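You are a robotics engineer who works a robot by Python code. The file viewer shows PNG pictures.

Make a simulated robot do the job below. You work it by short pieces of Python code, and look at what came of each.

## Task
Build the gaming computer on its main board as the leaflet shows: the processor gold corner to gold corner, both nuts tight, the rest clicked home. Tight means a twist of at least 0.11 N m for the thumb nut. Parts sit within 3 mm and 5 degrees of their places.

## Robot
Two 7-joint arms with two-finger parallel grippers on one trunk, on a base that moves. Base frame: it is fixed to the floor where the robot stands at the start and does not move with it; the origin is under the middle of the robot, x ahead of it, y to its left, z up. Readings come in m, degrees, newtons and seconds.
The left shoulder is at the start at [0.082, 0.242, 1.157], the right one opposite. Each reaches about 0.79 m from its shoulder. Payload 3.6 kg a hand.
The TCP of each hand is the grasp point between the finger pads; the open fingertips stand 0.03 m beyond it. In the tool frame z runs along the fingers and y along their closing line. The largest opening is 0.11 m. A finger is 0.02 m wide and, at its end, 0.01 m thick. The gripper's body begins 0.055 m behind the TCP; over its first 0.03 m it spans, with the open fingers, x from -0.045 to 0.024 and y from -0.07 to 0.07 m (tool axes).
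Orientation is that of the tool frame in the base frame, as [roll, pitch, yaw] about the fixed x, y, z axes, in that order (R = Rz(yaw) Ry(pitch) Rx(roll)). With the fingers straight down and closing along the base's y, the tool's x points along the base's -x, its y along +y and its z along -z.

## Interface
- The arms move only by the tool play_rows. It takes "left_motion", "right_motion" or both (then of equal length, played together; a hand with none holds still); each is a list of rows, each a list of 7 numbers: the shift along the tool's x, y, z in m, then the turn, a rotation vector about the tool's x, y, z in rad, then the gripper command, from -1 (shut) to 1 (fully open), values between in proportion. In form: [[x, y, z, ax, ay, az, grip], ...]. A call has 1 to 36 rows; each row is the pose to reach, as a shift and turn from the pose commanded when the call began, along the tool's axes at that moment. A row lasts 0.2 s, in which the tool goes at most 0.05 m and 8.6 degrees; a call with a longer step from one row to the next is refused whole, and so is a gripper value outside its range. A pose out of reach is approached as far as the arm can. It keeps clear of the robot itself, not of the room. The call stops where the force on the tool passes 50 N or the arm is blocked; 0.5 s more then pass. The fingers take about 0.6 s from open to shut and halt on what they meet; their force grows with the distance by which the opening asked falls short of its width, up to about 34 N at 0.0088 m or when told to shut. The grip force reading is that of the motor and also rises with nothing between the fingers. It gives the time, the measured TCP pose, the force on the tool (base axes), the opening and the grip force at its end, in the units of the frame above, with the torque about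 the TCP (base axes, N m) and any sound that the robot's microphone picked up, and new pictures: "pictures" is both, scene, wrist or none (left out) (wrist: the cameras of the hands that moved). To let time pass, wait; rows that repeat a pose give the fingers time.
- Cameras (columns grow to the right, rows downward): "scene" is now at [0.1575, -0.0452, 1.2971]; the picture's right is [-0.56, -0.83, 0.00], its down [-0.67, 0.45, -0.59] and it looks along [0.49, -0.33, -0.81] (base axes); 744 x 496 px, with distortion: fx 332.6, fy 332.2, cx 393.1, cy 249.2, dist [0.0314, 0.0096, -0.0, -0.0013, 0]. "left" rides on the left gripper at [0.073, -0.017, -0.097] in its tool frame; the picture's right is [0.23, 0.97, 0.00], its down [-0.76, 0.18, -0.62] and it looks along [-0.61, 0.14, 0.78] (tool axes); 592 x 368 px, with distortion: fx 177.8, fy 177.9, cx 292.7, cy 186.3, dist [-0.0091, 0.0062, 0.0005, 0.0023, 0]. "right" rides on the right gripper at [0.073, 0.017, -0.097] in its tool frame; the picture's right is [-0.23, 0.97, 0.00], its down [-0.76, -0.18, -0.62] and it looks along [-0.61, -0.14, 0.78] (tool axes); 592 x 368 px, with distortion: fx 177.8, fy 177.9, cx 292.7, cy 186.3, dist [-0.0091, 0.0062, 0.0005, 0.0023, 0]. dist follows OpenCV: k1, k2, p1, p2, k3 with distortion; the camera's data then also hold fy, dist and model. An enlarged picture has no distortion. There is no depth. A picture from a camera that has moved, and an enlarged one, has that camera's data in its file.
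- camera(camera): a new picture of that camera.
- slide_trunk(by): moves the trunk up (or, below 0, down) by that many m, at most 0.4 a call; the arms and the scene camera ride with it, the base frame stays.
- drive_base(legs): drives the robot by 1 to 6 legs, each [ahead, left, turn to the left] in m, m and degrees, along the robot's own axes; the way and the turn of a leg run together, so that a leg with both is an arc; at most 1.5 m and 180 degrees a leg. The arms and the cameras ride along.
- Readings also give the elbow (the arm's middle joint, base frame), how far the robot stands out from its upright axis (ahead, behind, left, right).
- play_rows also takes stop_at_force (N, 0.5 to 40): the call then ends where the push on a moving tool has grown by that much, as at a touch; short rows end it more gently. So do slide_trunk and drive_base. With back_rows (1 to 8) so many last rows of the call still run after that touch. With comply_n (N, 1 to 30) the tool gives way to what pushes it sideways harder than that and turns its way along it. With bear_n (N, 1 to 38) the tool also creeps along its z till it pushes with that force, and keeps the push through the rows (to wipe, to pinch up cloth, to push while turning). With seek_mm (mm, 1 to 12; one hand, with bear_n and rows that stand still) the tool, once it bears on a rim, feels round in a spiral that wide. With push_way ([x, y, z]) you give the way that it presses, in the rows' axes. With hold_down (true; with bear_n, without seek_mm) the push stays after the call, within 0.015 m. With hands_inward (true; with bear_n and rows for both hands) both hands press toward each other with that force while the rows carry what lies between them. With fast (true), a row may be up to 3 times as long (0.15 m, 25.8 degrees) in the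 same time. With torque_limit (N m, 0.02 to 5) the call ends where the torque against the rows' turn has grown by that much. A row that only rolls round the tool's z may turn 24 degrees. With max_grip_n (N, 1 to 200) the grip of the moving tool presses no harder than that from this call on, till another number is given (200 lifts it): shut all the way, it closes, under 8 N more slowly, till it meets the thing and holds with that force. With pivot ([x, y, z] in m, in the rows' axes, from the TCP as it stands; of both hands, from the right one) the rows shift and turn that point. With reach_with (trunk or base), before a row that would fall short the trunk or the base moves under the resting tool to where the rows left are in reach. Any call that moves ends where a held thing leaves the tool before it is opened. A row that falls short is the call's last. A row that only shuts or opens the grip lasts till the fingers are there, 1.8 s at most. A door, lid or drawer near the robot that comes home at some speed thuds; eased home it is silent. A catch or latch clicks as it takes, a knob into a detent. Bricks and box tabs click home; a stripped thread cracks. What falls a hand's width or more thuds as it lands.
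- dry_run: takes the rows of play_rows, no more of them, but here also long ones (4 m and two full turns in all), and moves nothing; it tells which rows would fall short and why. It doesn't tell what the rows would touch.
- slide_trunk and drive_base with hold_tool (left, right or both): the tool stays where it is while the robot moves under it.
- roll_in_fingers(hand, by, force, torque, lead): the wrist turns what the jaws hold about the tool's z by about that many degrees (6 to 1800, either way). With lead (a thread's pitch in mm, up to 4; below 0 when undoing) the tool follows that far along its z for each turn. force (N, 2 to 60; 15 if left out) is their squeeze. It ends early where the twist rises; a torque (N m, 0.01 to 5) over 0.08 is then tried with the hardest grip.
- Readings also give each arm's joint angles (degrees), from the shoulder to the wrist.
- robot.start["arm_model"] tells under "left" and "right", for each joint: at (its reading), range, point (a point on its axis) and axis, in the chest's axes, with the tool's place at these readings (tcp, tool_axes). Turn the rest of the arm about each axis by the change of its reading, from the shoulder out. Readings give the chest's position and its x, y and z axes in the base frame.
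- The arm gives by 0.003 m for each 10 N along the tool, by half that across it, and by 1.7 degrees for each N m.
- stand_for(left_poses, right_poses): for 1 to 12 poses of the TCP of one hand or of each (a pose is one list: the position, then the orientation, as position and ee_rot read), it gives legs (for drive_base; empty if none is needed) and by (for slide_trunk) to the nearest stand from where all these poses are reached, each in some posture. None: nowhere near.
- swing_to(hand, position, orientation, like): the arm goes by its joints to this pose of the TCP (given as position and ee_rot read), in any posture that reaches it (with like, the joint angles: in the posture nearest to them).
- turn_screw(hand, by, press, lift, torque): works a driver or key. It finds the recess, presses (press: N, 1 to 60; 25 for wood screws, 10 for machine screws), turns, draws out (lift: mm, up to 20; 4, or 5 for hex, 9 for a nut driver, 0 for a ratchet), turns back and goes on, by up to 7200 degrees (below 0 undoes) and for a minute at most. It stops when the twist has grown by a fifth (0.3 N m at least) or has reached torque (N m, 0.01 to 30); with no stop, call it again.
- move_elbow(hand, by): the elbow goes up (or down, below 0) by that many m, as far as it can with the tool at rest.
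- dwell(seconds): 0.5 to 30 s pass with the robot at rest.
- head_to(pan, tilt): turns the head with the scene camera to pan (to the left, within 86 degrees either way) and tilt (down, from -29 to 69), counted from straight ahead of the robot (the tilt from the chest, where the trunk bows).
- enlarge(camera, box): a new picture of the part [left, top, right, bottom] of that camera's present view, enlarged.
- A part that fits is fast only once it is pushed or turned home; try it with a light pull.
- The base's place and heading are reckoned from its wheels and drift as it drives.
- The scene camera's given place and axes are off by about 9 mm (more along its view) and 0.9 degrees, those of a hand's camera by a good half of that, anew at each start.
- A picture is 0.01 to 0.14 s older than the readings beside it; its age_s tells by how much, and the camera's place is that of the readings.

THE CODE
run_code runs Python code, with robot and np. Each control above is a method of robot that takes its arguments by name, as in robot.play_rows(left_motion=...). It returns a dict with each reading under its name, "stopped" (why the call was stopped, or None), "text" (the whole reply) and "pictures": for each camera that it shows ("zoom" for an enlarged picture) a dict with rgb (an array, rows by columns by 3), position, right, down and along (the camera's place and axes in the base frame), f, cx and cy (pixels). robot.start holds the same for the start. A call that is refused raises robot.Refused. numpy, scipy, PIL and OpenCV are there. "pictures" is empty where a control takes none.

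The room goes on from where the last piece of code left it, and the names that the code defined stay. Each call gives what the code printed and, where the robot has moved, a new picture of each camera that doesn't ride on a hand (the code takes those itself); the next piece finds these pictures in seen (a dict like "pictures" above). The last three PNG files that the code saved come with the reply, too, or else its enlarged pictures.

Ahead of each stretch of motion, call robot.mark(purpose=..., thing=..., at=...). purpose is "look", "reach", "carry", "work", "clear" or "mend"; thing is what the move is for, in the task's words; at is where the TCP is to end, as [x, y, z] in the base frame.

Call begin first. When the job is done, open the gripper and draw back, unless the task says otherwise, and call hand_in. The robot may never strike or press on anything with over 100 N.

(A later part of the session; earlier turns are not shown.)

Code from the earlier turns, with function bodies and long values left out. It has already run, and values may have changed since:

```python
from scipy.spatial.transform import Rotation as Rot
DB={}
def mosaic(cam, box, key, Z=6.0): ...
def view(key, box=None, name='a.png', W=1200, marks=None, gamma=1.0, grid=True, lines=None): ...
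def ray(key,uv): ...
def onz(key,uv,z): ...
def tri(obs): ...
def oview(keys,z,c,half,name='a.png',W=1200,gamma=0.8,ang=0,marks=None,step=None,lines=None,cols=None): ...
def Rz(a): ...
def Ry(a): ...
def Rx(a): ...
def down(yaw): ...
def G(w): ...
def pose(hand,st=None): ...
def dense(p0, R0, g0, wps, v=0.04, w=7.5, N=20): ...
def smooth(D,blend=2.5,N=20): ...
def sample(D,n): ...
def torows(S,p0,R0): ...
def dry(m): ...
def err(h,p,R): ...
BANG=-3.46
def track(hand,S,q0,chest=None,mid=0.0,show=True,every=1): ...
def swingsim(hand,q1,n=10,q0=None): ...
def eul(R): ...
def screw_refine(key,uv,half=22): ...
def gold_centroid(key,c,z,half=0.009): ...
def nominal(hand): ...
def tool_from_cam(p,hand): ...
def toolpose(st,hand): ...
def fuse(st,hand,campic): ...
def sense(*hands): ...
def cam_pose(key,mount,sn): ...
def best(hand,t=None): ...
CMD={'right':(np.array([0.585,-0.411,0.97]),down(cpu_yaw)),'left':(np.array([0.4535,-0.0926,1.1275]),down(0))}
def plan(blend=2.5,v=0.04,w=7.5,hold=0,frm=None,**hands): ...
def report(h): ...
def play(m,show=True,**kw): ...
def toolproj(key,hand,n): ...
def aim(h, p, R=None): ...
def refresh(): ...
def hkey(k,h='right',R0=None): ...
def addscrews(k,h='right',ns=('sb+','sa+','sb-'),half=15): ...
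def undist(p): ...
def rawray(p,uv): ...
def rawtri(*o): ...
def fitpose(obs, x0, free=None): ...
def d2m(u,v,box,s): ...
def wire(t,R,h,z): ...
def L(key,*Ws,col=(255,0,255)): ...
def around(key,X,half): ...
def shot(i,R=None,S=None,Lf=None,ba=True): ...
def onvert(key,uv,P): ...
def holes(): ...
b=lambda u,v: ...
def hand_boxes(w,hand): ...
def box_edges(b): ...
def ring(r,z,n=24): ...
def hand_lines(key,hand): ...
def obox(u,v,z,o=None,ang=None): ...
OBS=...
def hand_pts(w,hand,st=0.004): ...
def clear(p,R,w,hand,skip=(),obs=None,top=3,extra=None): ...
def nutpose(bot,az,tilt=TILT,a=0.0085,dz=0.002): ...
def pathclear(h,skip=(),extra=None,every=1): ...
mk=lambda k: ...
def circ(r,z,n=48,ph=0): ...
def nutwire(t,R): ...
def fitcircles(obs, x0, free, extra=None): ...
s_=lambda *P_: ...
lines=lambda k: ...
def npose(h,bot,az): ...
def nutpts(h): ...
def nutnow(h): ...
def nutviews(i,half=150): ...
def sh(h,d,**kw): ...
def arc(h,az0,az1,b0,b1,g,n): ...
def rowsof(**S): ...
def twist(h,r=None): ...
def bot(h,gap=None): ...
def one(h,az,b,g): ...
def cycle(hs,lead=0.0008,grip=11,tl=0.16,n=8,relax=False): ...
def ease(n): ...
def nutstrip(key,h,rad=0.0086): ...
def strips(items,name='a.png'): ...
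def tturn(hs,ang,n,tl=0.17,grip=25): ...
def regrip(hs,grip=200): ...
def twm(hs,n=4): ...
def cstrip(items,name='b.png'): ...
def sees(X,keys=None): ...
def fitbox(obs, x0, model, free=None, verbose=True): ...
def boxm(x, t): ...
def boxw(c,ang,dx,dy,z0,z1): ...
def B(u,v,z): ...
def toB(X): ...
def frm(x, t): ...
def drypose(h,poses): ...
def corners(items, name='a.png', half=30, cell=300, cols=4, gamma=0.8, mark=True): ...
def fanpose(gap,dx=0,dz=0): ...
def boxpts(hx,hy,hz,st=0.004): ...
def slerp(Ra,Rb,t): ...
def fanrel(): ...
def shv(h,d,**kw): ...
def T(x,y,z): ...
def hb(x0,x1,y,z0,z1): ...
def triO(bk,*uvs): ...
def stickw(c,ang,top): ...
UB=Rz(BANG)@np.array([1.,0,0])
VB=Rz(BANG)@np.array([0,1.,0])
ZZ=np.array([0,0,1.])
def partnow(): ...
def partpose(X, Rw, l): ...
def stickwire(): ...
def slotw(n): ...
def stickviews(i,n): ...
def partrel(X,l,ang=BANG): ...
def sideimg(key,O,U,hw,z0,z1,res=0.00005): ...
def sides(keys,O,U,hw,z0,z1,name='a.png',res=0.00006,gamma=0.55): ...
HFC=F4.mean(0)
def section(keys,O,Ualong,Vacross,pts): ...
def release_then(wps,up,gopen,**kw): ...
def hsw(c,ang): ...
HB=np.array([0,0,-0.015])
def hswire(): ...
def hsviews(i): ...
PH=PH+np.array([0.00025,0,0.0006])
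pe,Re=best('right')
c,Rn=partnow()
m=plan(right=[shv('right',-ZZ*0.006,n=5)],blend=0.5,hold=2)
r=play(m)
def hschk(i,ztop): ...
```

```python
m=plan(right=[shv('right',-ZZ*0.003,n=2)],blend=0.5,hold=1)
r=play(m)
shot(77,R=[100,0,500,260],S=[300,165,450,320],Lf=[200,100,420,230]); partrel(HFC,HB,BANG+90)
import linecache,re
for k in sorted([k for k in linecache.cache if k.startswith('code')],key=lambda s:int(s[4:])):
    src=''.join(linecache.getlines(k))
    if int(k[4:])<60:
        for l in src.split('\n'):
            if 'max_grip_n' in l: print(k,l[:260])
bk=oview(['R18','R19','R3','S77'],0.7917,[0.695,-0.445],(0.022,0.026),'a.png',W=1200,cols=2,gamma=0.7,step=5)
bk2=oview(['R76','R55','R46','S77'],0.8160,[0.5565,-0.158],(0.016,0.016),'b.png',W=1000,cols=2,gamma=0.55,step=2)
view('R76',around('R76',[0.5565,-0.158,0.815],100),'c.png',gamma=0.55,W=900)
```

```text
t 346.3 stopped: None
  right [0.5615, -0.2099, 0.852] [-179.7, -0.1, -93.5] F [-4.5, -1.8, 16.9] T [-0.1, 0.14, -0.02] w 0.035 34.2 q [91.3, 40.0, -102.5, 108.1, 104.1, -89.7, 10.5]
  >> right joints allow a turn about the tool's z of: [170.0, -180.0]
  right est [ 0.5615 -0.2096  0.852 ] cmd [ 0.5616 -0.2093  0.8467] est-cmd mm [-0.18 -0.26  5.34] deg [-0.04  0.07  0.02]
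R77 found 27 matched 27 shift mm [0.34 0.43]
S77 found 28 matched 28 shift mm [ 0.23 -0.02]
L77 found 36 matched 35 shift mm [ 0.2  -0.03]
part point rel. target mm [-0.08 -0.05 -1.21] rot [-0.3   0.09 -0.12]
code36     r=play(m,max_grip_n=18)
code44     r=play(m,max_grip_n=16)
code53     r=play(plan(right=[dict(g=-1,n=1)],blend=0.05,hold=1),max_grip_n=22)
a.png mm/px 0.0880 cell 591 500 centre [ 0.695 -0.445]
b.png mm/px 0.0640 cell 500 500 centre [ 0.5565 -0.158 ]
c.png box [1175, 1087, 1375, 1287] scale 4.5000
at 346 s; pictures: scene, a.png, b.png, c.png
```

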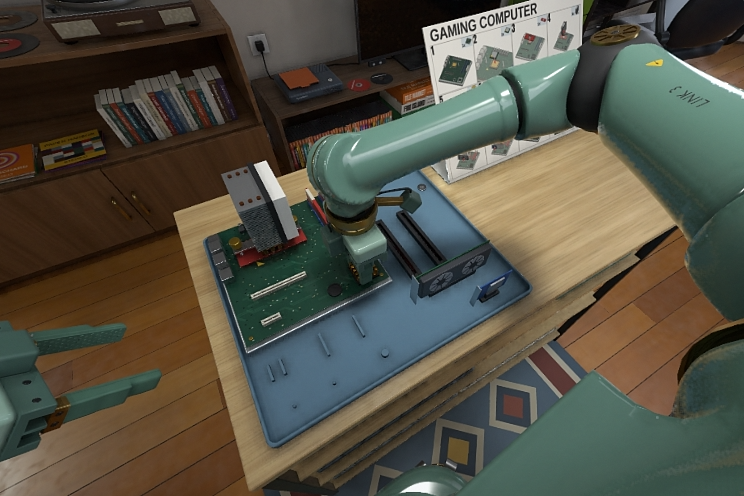

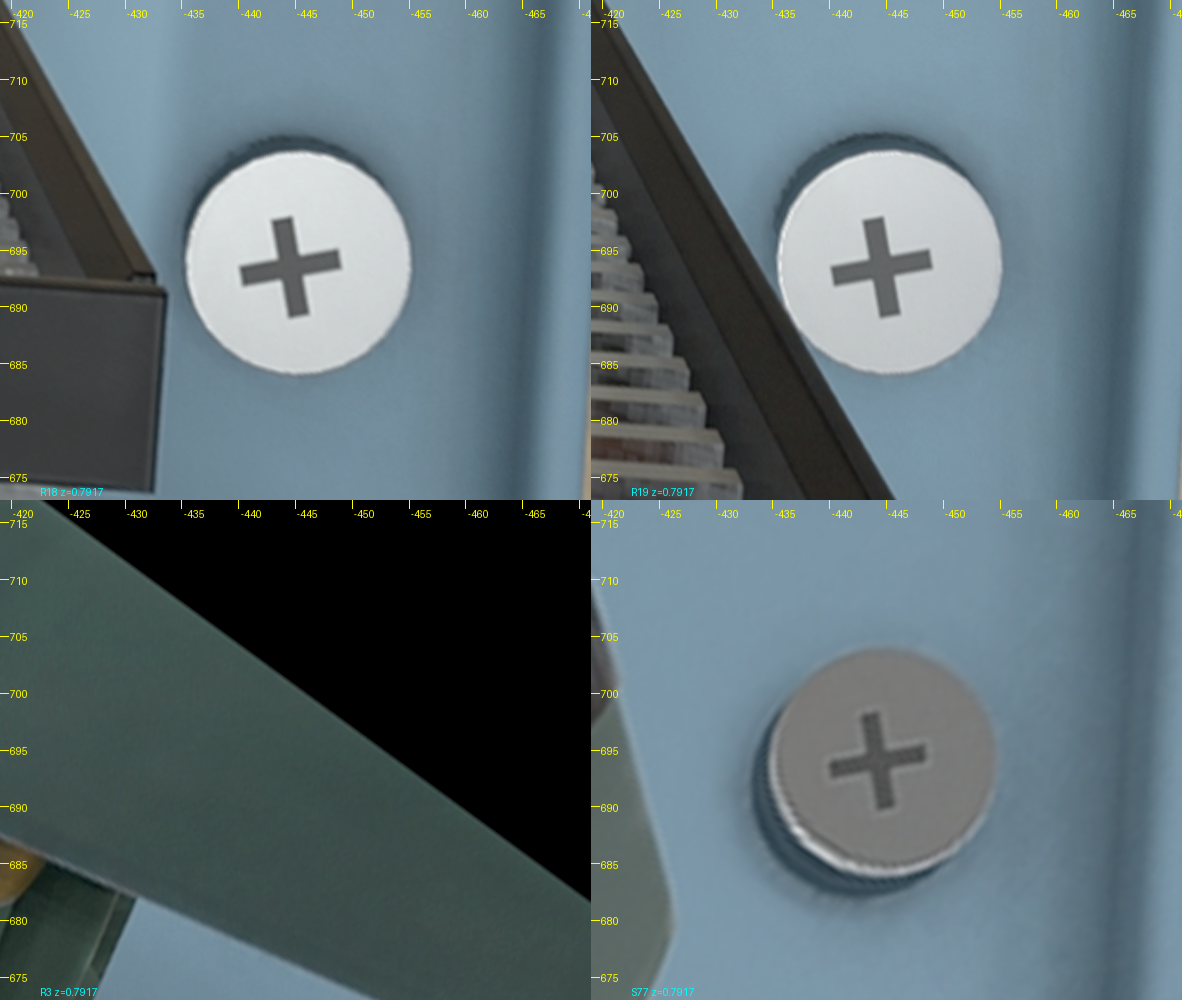

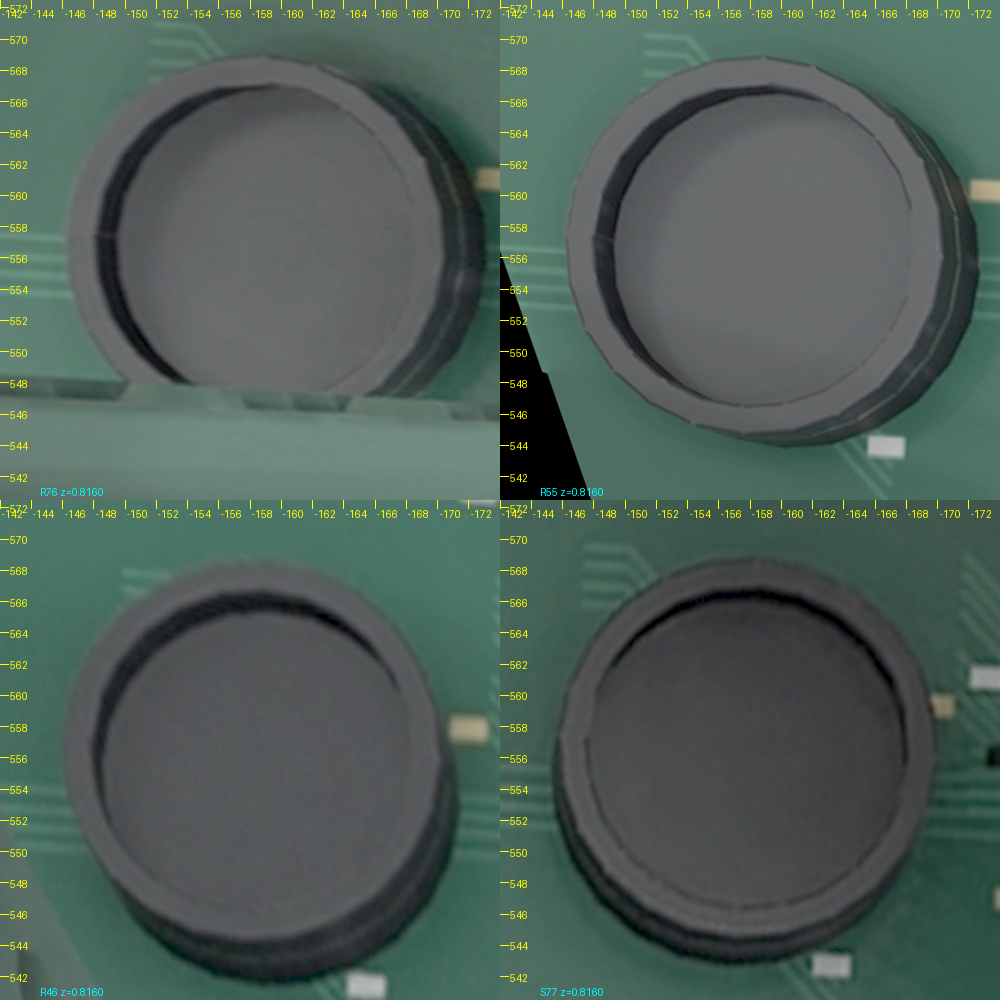

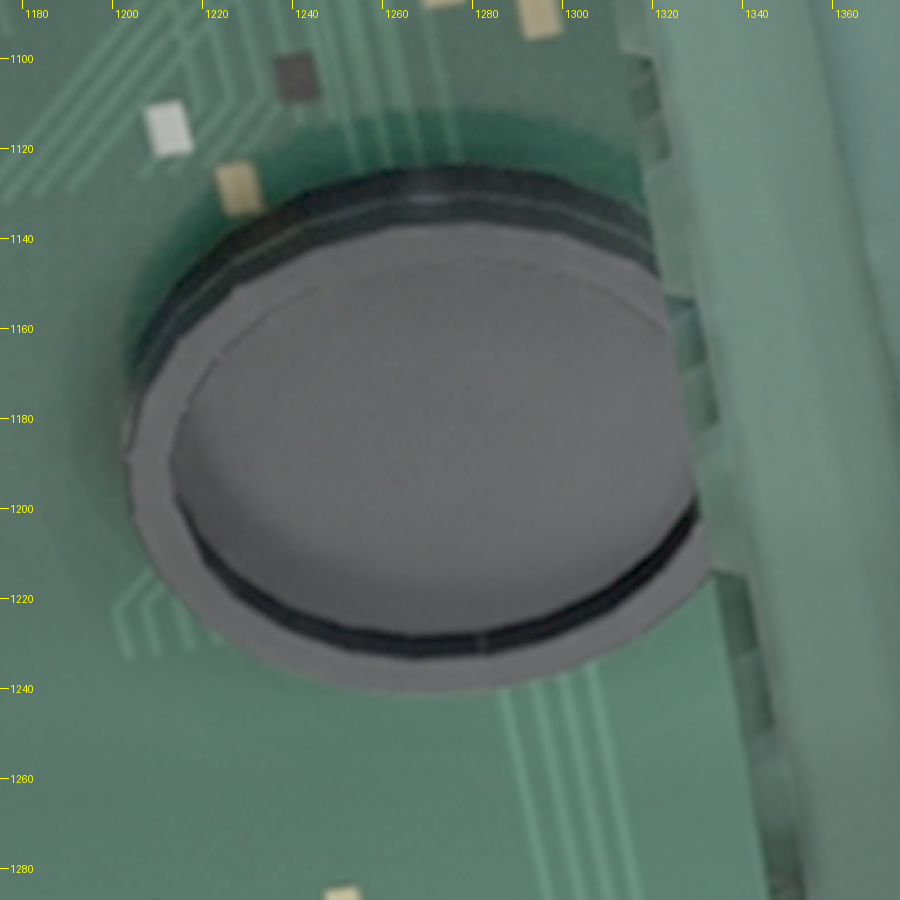

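```python
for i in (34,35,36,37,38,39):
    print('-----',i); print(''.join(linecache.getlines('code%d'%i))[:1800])
view('R4',None,'a.png',gamma=0.7,W=1200)
```

```text
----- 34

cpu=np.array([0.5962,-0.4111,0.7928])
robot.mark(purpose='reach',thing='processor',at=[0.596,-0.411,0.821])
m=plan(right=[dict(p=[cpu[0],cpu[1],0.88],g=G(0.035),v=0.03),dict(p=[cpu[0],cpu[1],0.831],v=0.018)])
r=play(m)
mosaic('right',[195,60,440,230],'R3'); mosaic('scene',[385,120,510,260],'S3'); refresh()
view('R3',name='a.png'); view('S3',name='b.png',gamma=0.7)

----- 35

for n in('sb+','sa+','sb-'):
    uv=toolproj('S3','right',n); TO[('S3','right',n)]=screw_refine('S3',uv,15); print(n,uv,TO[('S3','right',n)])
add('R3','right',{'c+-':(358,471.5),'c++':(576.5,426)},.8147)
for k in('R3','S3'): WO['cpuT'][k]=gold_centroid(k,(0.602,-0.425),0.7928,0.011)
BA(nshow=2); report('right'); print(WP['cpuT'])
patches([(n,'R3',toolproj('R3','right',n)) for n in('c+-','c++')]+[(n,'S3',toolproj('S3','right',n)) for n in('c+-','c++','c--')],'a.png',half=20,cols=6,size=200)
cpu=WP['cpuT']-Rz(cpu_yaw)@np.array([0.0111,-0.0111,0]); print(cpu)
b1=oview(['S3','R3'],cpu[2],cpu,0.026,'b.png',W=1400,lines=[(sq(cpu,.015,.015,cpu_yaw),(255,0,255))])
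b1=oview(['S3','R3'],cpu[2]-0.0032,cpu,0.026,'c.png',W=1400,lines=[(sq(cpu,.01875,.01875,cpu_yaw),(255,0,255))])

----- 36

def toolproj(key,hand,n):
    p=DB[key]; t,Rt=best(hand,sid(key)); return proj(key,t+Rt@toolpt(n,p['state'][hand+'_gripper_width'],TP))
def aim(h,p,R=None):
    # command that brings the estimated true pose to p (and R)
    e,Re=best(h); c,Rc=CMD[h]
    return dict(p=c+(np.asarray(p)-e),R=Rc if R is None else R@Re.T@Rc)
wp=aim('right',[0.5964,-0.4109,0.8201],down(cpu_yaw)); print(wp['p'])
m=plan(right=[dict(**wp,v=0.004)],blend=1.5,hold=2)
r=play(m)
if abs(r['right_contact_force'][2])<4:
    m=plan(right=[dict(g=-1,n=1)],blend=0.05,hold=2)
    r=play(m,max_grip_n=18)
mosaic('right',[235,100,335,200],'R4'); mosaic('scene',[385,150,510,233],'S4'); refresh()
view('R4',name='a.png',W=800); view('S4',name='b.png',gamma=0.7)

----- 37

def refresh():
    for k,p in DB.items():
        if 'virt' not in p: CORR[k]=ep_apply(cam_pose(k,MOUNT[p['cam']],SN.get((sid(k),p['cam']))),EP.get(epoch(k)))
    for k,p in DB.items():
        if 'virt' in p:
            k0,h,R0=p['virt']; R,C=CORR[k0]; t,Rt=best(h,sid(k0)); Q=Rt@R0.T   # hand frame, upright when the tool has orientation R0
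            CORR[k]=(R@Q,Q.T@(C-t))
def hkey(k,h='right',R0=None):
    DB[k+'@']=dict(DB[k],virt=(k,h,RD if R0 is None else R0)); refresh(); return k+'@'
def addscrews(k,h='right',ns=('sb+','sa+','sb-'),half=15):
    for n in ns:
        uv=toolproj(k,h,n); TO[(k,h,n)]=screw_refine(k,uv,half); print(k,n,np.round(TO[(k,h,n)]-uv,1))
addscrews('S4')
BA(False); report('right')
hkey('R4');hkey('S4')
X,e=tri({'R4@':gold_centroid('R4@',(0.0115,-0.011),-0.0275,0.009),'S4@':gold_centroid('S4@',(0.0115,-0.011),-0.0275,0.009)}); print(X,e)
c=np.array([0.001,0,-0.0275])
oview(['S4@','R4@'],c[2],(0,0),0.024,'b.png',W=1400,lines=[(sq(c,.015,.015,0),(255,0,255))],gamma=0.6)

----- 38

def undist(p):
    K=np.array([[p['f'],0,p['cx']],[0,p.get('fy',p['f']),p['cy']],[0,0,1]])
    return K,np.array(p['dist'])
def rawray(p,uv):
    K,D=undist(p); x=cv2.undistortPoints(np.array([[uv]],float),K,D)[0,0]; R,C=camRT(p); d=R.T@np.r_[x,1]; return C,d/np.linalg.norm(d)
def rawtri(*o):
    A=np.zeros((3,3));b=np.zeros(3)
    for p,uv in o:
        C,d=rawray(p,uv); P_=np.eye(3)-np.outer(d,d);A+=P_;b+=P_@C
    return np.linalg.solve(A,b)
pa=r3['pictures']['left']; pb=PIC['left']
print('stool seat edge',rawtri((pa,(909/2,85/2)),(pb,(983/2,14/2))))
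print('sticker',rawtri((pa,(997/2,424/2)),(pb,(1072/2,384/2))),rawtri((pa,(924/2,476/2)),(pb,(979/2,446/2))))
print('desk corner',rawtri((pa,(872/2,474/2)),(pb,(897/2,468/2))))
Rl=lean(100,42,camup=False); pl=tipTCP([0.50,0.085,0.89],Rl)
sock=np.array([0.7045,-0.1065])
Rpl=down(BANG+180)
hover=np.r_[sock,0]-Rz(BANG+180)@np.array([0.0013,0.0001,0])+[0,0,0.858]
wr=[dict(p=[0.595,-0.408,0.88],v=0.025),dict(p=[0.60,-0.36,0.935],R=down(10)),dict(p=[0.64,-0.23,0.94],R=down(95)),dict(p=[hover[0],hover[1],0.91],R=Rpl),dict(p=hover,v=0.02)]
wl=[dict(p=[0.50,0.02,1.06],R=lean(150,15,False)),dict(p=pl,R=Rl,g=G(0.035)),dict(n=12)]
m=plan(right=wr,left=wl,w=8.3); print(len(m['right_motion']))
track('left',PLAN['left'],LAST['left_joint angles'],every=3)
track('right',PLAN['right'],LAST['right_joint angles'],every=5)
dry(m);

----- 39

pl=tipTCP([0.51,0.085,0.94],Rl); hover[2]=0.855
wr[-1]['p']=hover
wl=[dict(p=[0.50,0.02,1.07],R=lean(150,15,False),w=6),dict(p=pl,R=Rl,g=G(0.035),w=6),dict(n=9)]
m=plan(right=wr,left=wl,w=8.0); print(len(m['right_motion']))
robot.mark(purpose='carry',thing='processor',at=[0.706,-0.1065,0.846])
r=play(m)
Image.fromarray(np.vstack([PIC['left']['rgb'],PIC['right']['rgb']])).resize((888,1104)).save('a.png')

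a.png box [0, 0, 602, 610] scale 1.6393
at 346 s; pictures: a.png
```

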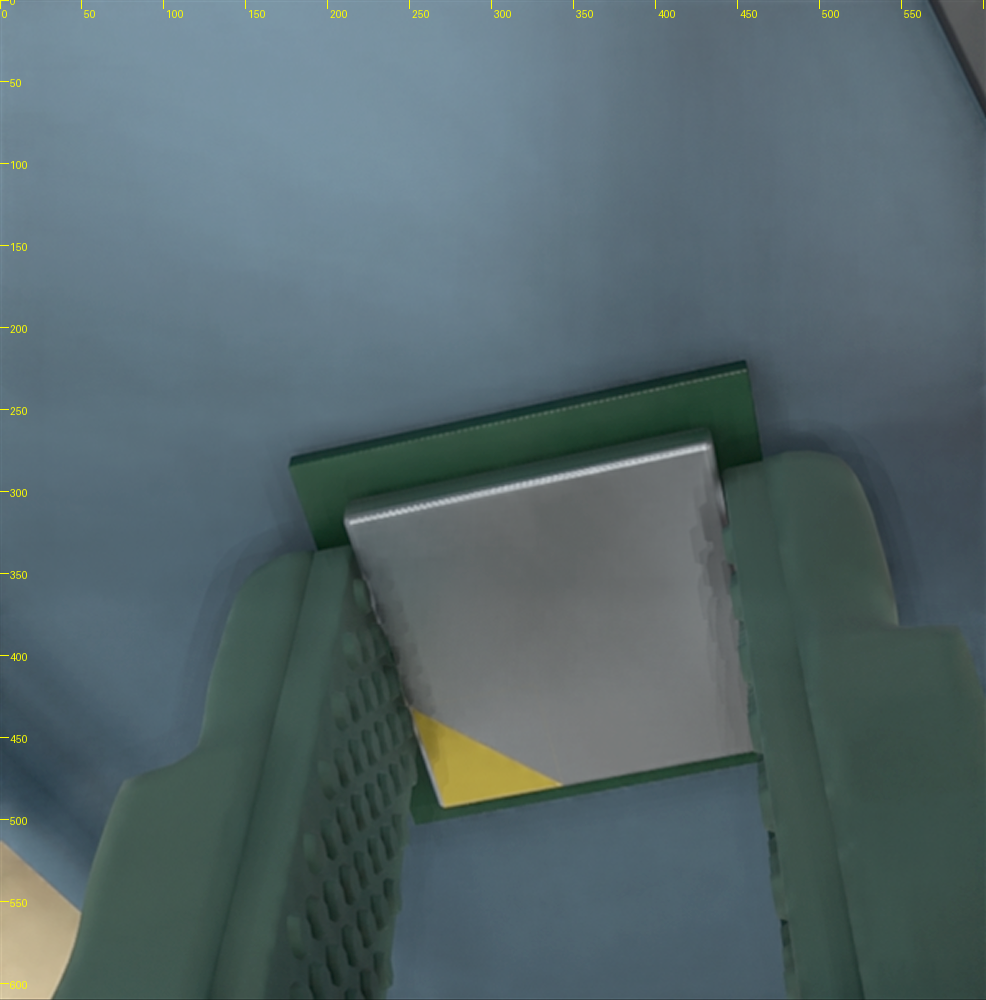

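```python
view('S0t',None,'a.png',W=1200) if False else None
print([k for k in DB if k.startswith(('S0','R0','L0'))])
mosaic('scene',[380,0,640,220],'S78'); refresh()
view('S78',None,'a.png',W=1100,gamma=0.9)
view('R18',[1400,0,2402,1276],'b.png',W=1000,gamma=0.8)
view('L46',[820,1000,1220,1330],'c.png',W=1000,gamma=0.8)
```

```text
['L0a', 'R0a', 'S0a', 'S0', 'L0', 'R0', 'S0f1', 'S0f2', 'L0f', 'R0f', 'S0f3', 'S0t', 'R0t', 'L0t']
a.png box [0, 0, 1542, 1302] scale 0.7134
b.png box [1400, 0, 2402, 1276] scale 0.7837
c.png box [820, 1000, 1220, 1330] scale 2.5000
at 346 s; pictures: a.png, b.png, c.png
```

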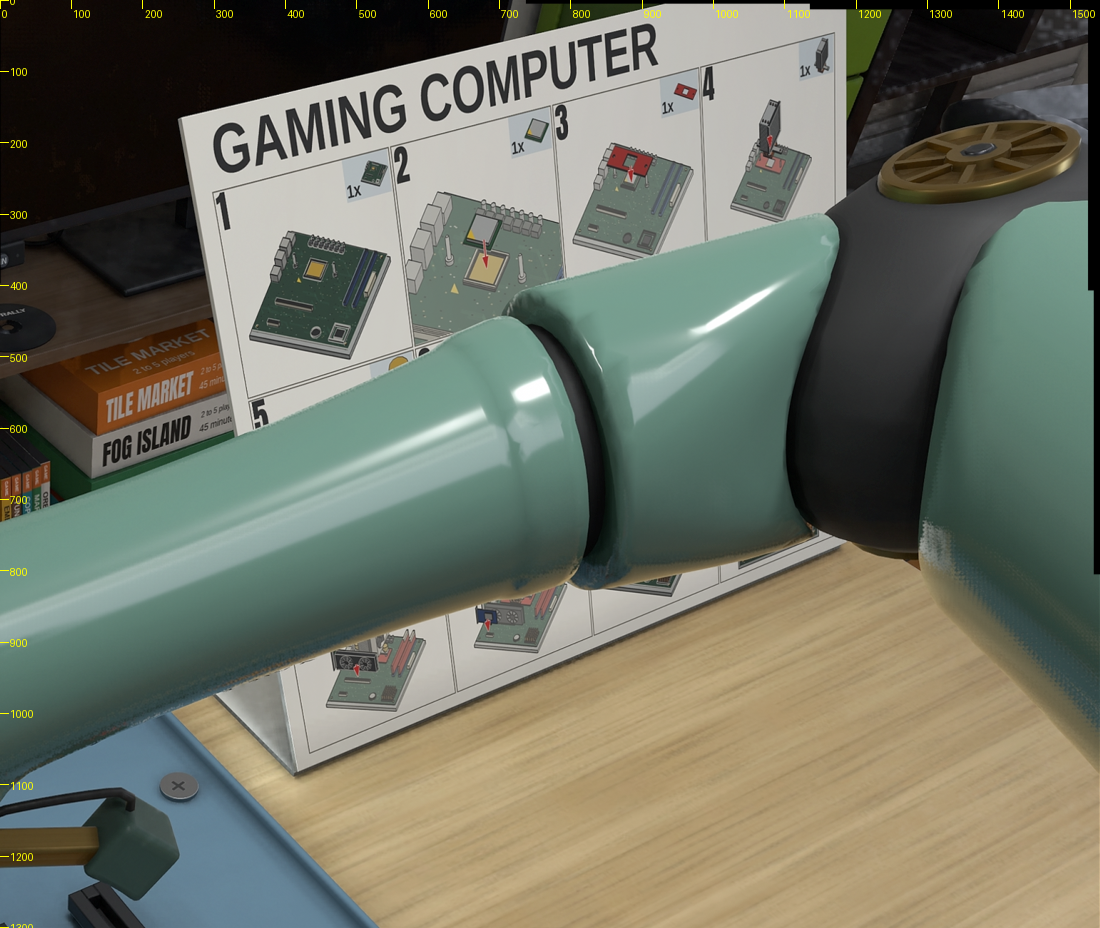

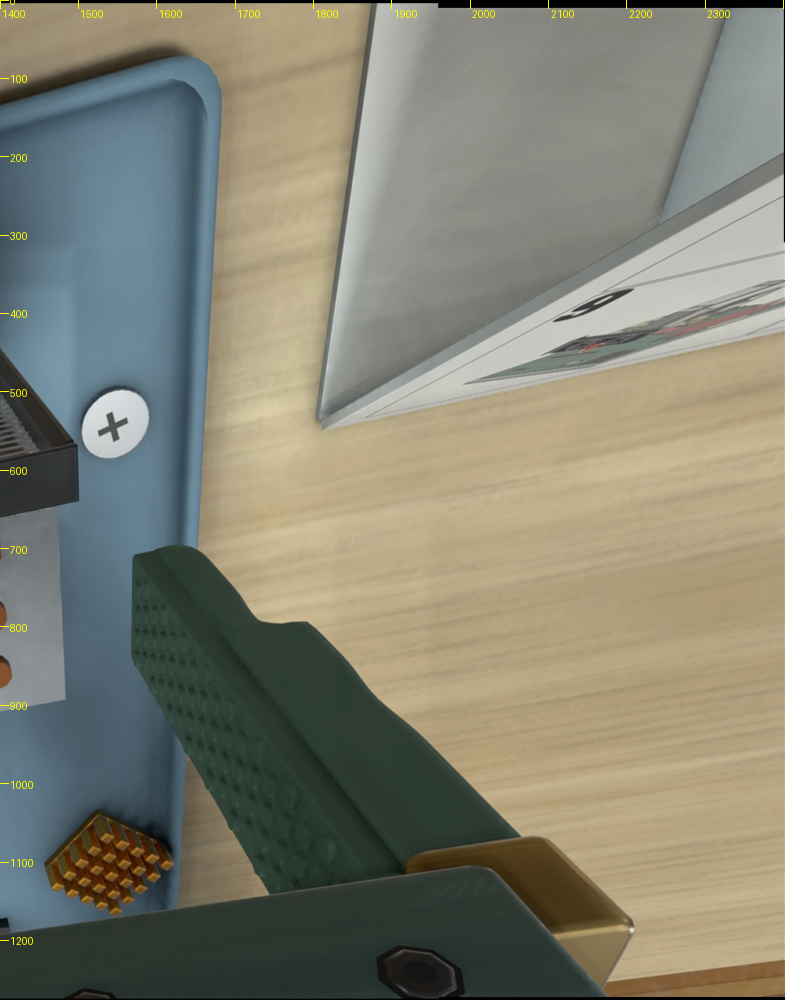

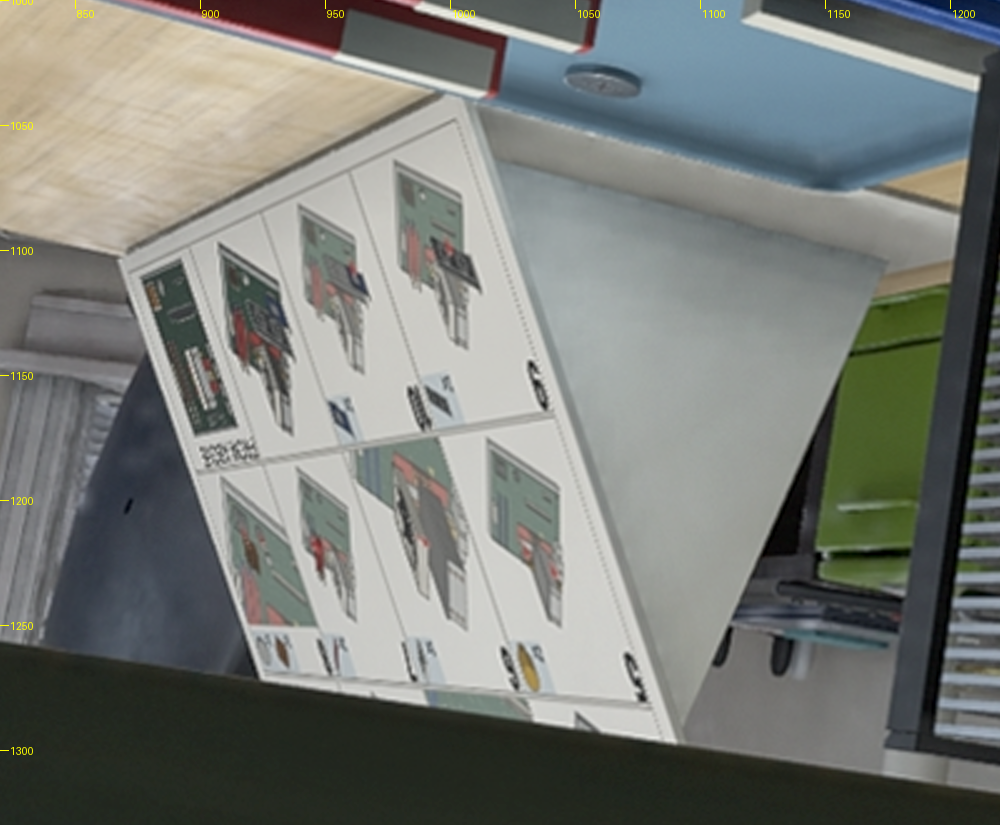

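```python
A0,e=tri({'R18':d2m(323,430,[1400,0],0.7837),'S78':d2m(297,775,[0,0],0.7134)}); print(A0,e)
def epl(k,uv1,uv2):
    C,d1=ray(k,uv1); _,d2=ray(k,uv2); n=np.cross(d1,d2); return n/np.linalg.norm(n),C
n1,C1=epl('S78',d2m(297,775,[0,0],0.7134),d2m(180,120,[0,0],0.7134))
n2,C2=epl('L46',d2m(470,110,[820,1000],2.5),d2m(676,740,[820,1000],2.5))
n3,C3=epl('R18',d2m(323,430,[1400,0],0.7837),d2m(785,173,[1400,0],0.7837))
dd=np.linalg.svd(np.array([n1,n2,n3]))[2][2]; dd*=np.sign(dd[2]); print(dd)
C,d=ray('S78',d2m(180,120,[0,0],0.7134)); t=np.linalg.lstsq(np.c_[dd,-d],C-A0,rcond=None)[0]; A1=A0+dd*t[0]; print('top',A1)
A2=onz('S78',d2m(846,548,[0,0],0.7134),A0[2]); print('base far',A2)
ey=(A2-A0)/np.linalg.norm(A2-A0); ez=dd-ey*(dd@ey); ez/=np.linalg.norm(ez); ex=np.cross(-ey,ez); print(ex)
OBS['leaflet']=dict(o=A0,Q=np.c_[ex,-ey,ez],lo=np.array([0,-0.32,0]),hi=np.array([0.05,0,t[0]]))
BAT=np.array([0.6941,-0.4450,0.7917]); GBt=np.r_[BAT[:2],0.7885+0.03]
OBS['hs']=obox([-0.018,0.018],[-0.018,0.018],[0.81,0.831],o=HFC)
for yaw in (86.5,75,100):
    print(yaw,clear(GBt,down(yaw),0.027,'right',top=3,skip=('floor',)))
print(drypose('right',[(np.array([0.62,-0.33,0.86]),down(86.5)),(GBt,down(86.5))]))
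```

```text
[ 0.6719 -0.508   0.7844] [np.float64(0.9121565172667985), np.float64(0.9121565172668404)]
[ 0.4964 -0.0301  0.8676]
top [ 0.8209 -0.517   1.0448]
base far [ 0.6426 -0.923   0.7844]
[ 0.8654 -0.0611 -0.4973]
86.5 [(8.2, 'rimR', 'tip'), (40.7, 'leaflet', 'body'), (68.2, 'holB', 'fin')]
75 [(3.6, 'rimR', 'tip'), (30.1, 'leaflet', 'body'), (63.6, 'holB', 'fin')]
100 [(2.9, 'rimR', 'tip'), (26.3, 'leaflet', 'cam'), (74.8, 'holB', 'fin')]
every row is in reach
at 346 s; pictures: scene
```

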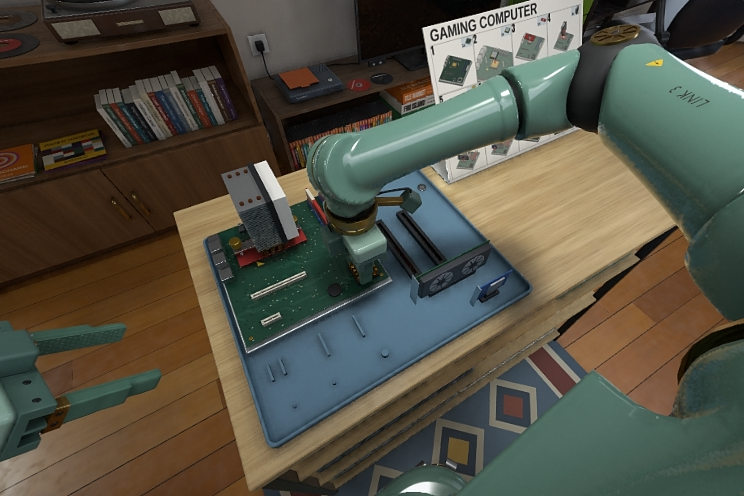

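```python
R86=down(BANG+90)
m=release_then(lambda p1:[dict(p=p1+ZZ*0.018,v=0.012),dict(p=p1+ZZ*0.022-VB*0.04+UB*0.008,v=0.03,R=R86),dict(p=GBt+ZZ*0.03+np.array([-0.006,0.012,0]),g=G(0.028)),dict(p=GBt+ZZ*0.009,v=0.012)],0.0075,G(0.045),blend=1.5,hold=1)
d=dry(m); pathclear('right')
robot.mark(purpose='reach',thing='battery',at=[float(x) for x in GBt])
r=play(m)
shot(79,R=[100,0,500,260],S=[300,150,480,320],Lf=[200,100,420,230])
pe,Re=best('right'); print(np.round(Rz(-BANG)@(pe-GBt)*1e3,2),np.round(np.degrees(Rot.from_matrix(Re@R86.T).as_rotvec()),2))
def batw(c): return [circ(0.01,c[2])+np.r_[c[:2],0],circ(0.01,c[2]-0.0032)+np.r_[c[:2],0]]
view('R79',around('R79',BAT,230),'a.png',gamma=0.75,W=1000,lines=L('R79',*batw(BAT)))
view('S79',around('S79',HFC,200),'b.png',gamma=0.75,W=900)
view('L79',around('L79',BAT,70),'c.png',gamma=0.75,W=900,lines=L('L79',*batw(BAT)))
```

```text
rows 16 | every row is in reach
right [(1, -10.3, 'hs', 'tip'), (2, -6.9, 'hs', 'tip'), (3, 4.4, 'hs', 'tip'), (4, 4.4, 'hs', 'tip'), (5, 8.4, 'hs', 'tip'), (6, 13.3, 'hs', 'tip'), (7, 21.7, 'hs', 'tip'), (8, 37.2, 'holA', 'tip'), (9, 32.8, 'holB', 'tip'), (10, 27.2, 'holB', 'tip'), (11, 28.0, 'holB', 'tip'), (12, 30.2, 'floor', 'tip'), (13, 20.4, 'rimR', 'tip'), (14, 11.1, 'rimR', 'tip'), (15, 8.2, 'rimR', 'tip'), (16, 8.2, 'rimR', 'tip')]
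t 350.1 stopped: None
  right [0.6929, -0.4459, 0.8265] [179.9, 0.3, -93.4] F [-0.1, -0.8, -0.5] T [0.04, 0.03, 0.01] w 0.028 0.1 q [84.0, 45.6, -91.2, 58.8, 112.8, -87.6, -47.2]
  >> right joints allow a turn about the tool's z of: [230.0, -120.0]
  right est [ 0.6934 -0.4455  0.827 ] cmd [ 0.6941 -0.445   0.8275] est-cmd mm [-0.68 -0.53 -0.46] deg [0.32 0.08 0.  ]
R79 found 0 matched 0 shift mm [0. 0.]
S79 found 39 matched 39 shift mm [ 0.3  -0.04]
L79 found 43 matched 41 shift mm [ 0.13 -2.06]
[-0.64 -0.57  8.54] [0.32 0.08 0.  ]
a.png box [927, 720, 1387, 1180] scale 2.1739
b.png box [179, 525, 579, 925] scale 2.2500
c.png box [385, 361, 525, 501] scale 6.4286
at 350 s; pictures: scene, a.png, b.png, c.png
```

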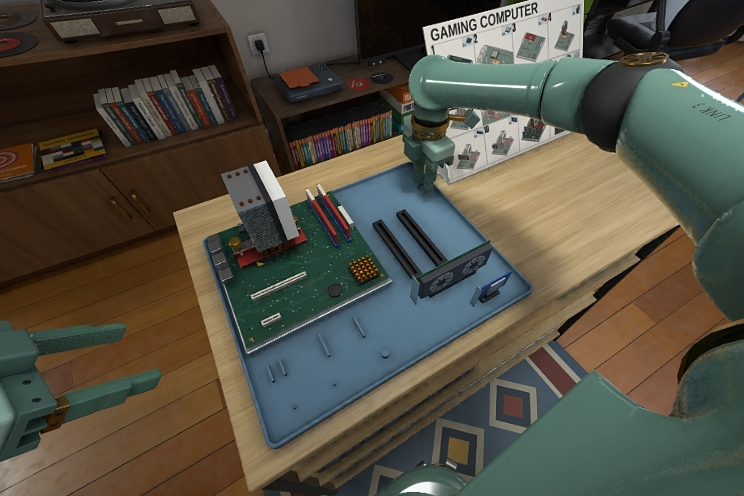

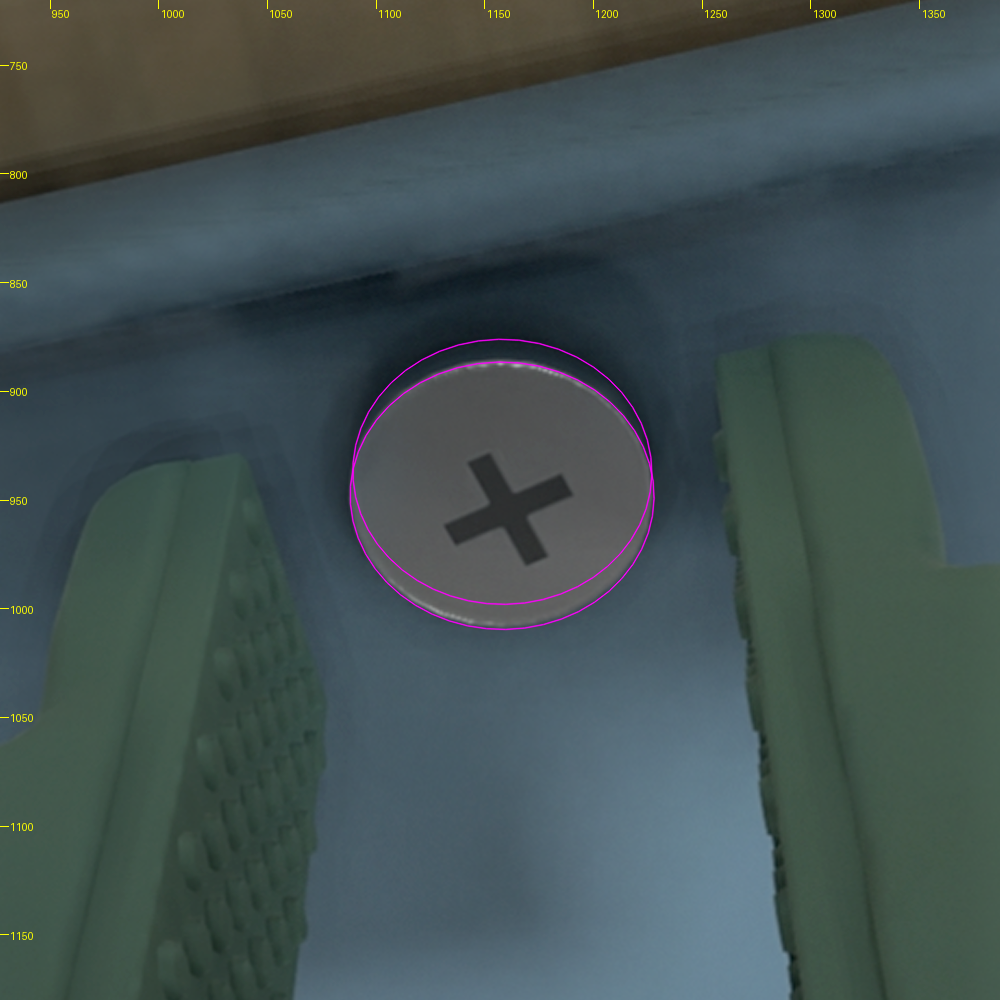

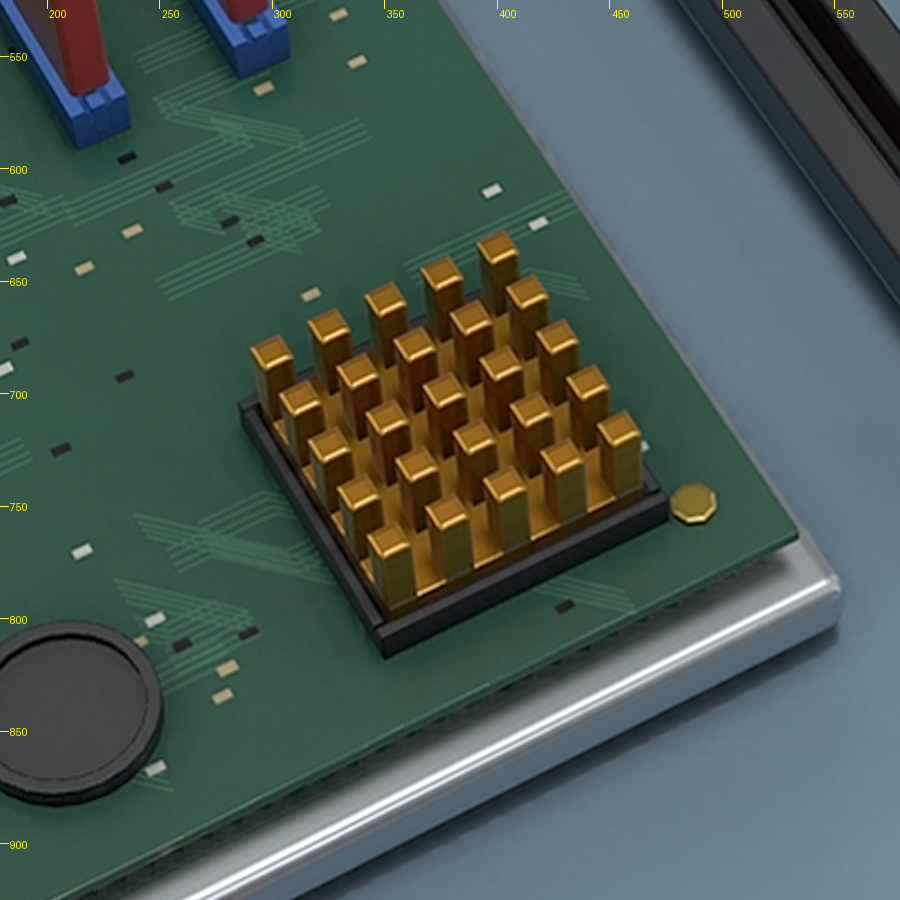

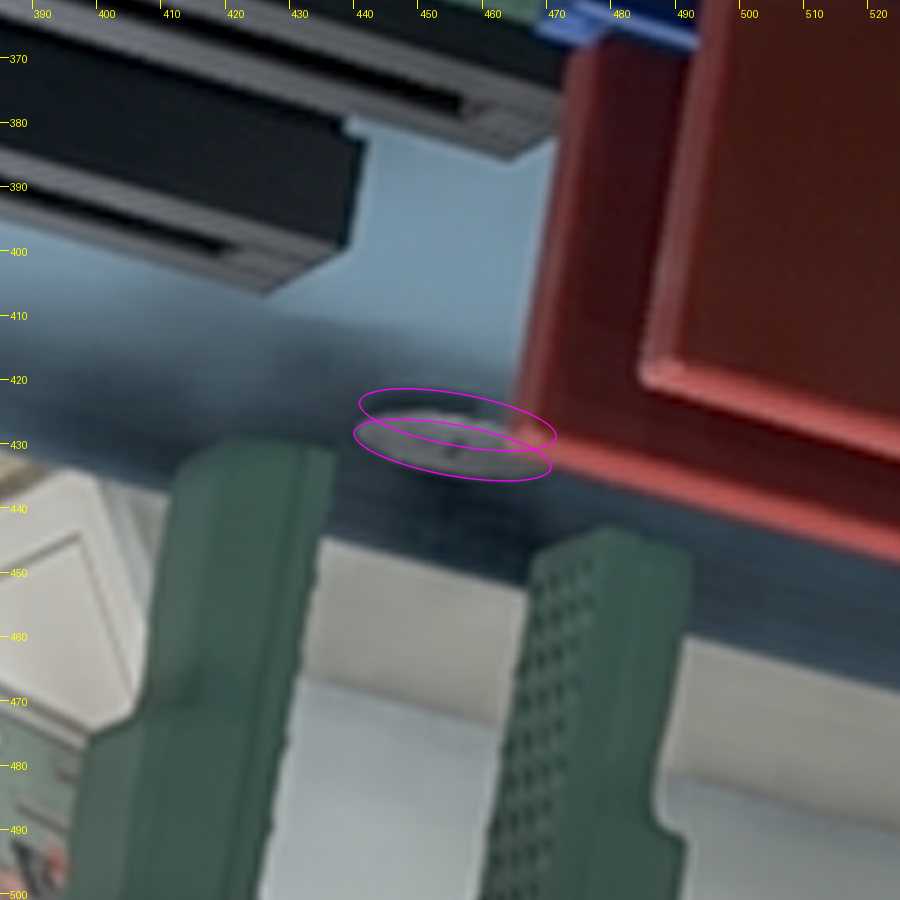

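```python
m=plan(right=[shv('right',-ZZ*0.0093+UB*0.0005+VB*0.0004,R=Rx(-0.2)@CMD['right'][1],g=G(0.025),n=5)],blend=0.7,hold=2)
r=play(m); print(r.get('right_mean force'))
shot(80,R=[200,100,400,220],Lf=[200,100,420,230])
pe,Re=best('right'); print(np.round(Rz(-BANG)@(pe-GBt)*1e3,2),np.round(np.degrees(Rot.from_matrix(Re@R86.T).as_rotvec()),2))
view('R80',around('R80',BAT,170),'a.png',gamma=0.7,W=1000,lines=L('R80',*batw(BAT)))
view('L80',around('L80',BAT,50),'c.png',gamma=0.7,W=900,lines=L('L80',*batw(BAT)))
```

```text
t 352.0 stopped: None
  right [0.6949, -0.4448, 0.8182] [180.0, -0.2, -93.5] F [-1.1, 0.3, 1.5] T [-0.02, 0.04, 0.0] w 0.0249 0.1 q [83.1, 44.5, -91.1, 57.4, 111.8, -86.6, -47.7]
  >> right joints allow a turn about the tool's z of: [230.0, -120.0]
  right est [ 0.6954 -0.4445  0.8183] cmd [ 0.6946 -0.4446  0.8182] est-cmd mm [0.83 0.09 0.13] deg [-0.01 -0.01 -0.03]
[-0.5, 0.33, 1.86]
R80 found 0 matched 0 shift mm [0. 0.]
L80 found 43 matched 42 shift mm [ 0.17 -2.07]
[ 1.32  0.54 -0.17] [-0.21 -0.01 -0.03]
a.png box [394, 208, 734, 548] scale 2.9412
c.png box [405, 381, 505, 481] scale 9.0000
at 352 s; pictures: scene, a.png, c.png
```

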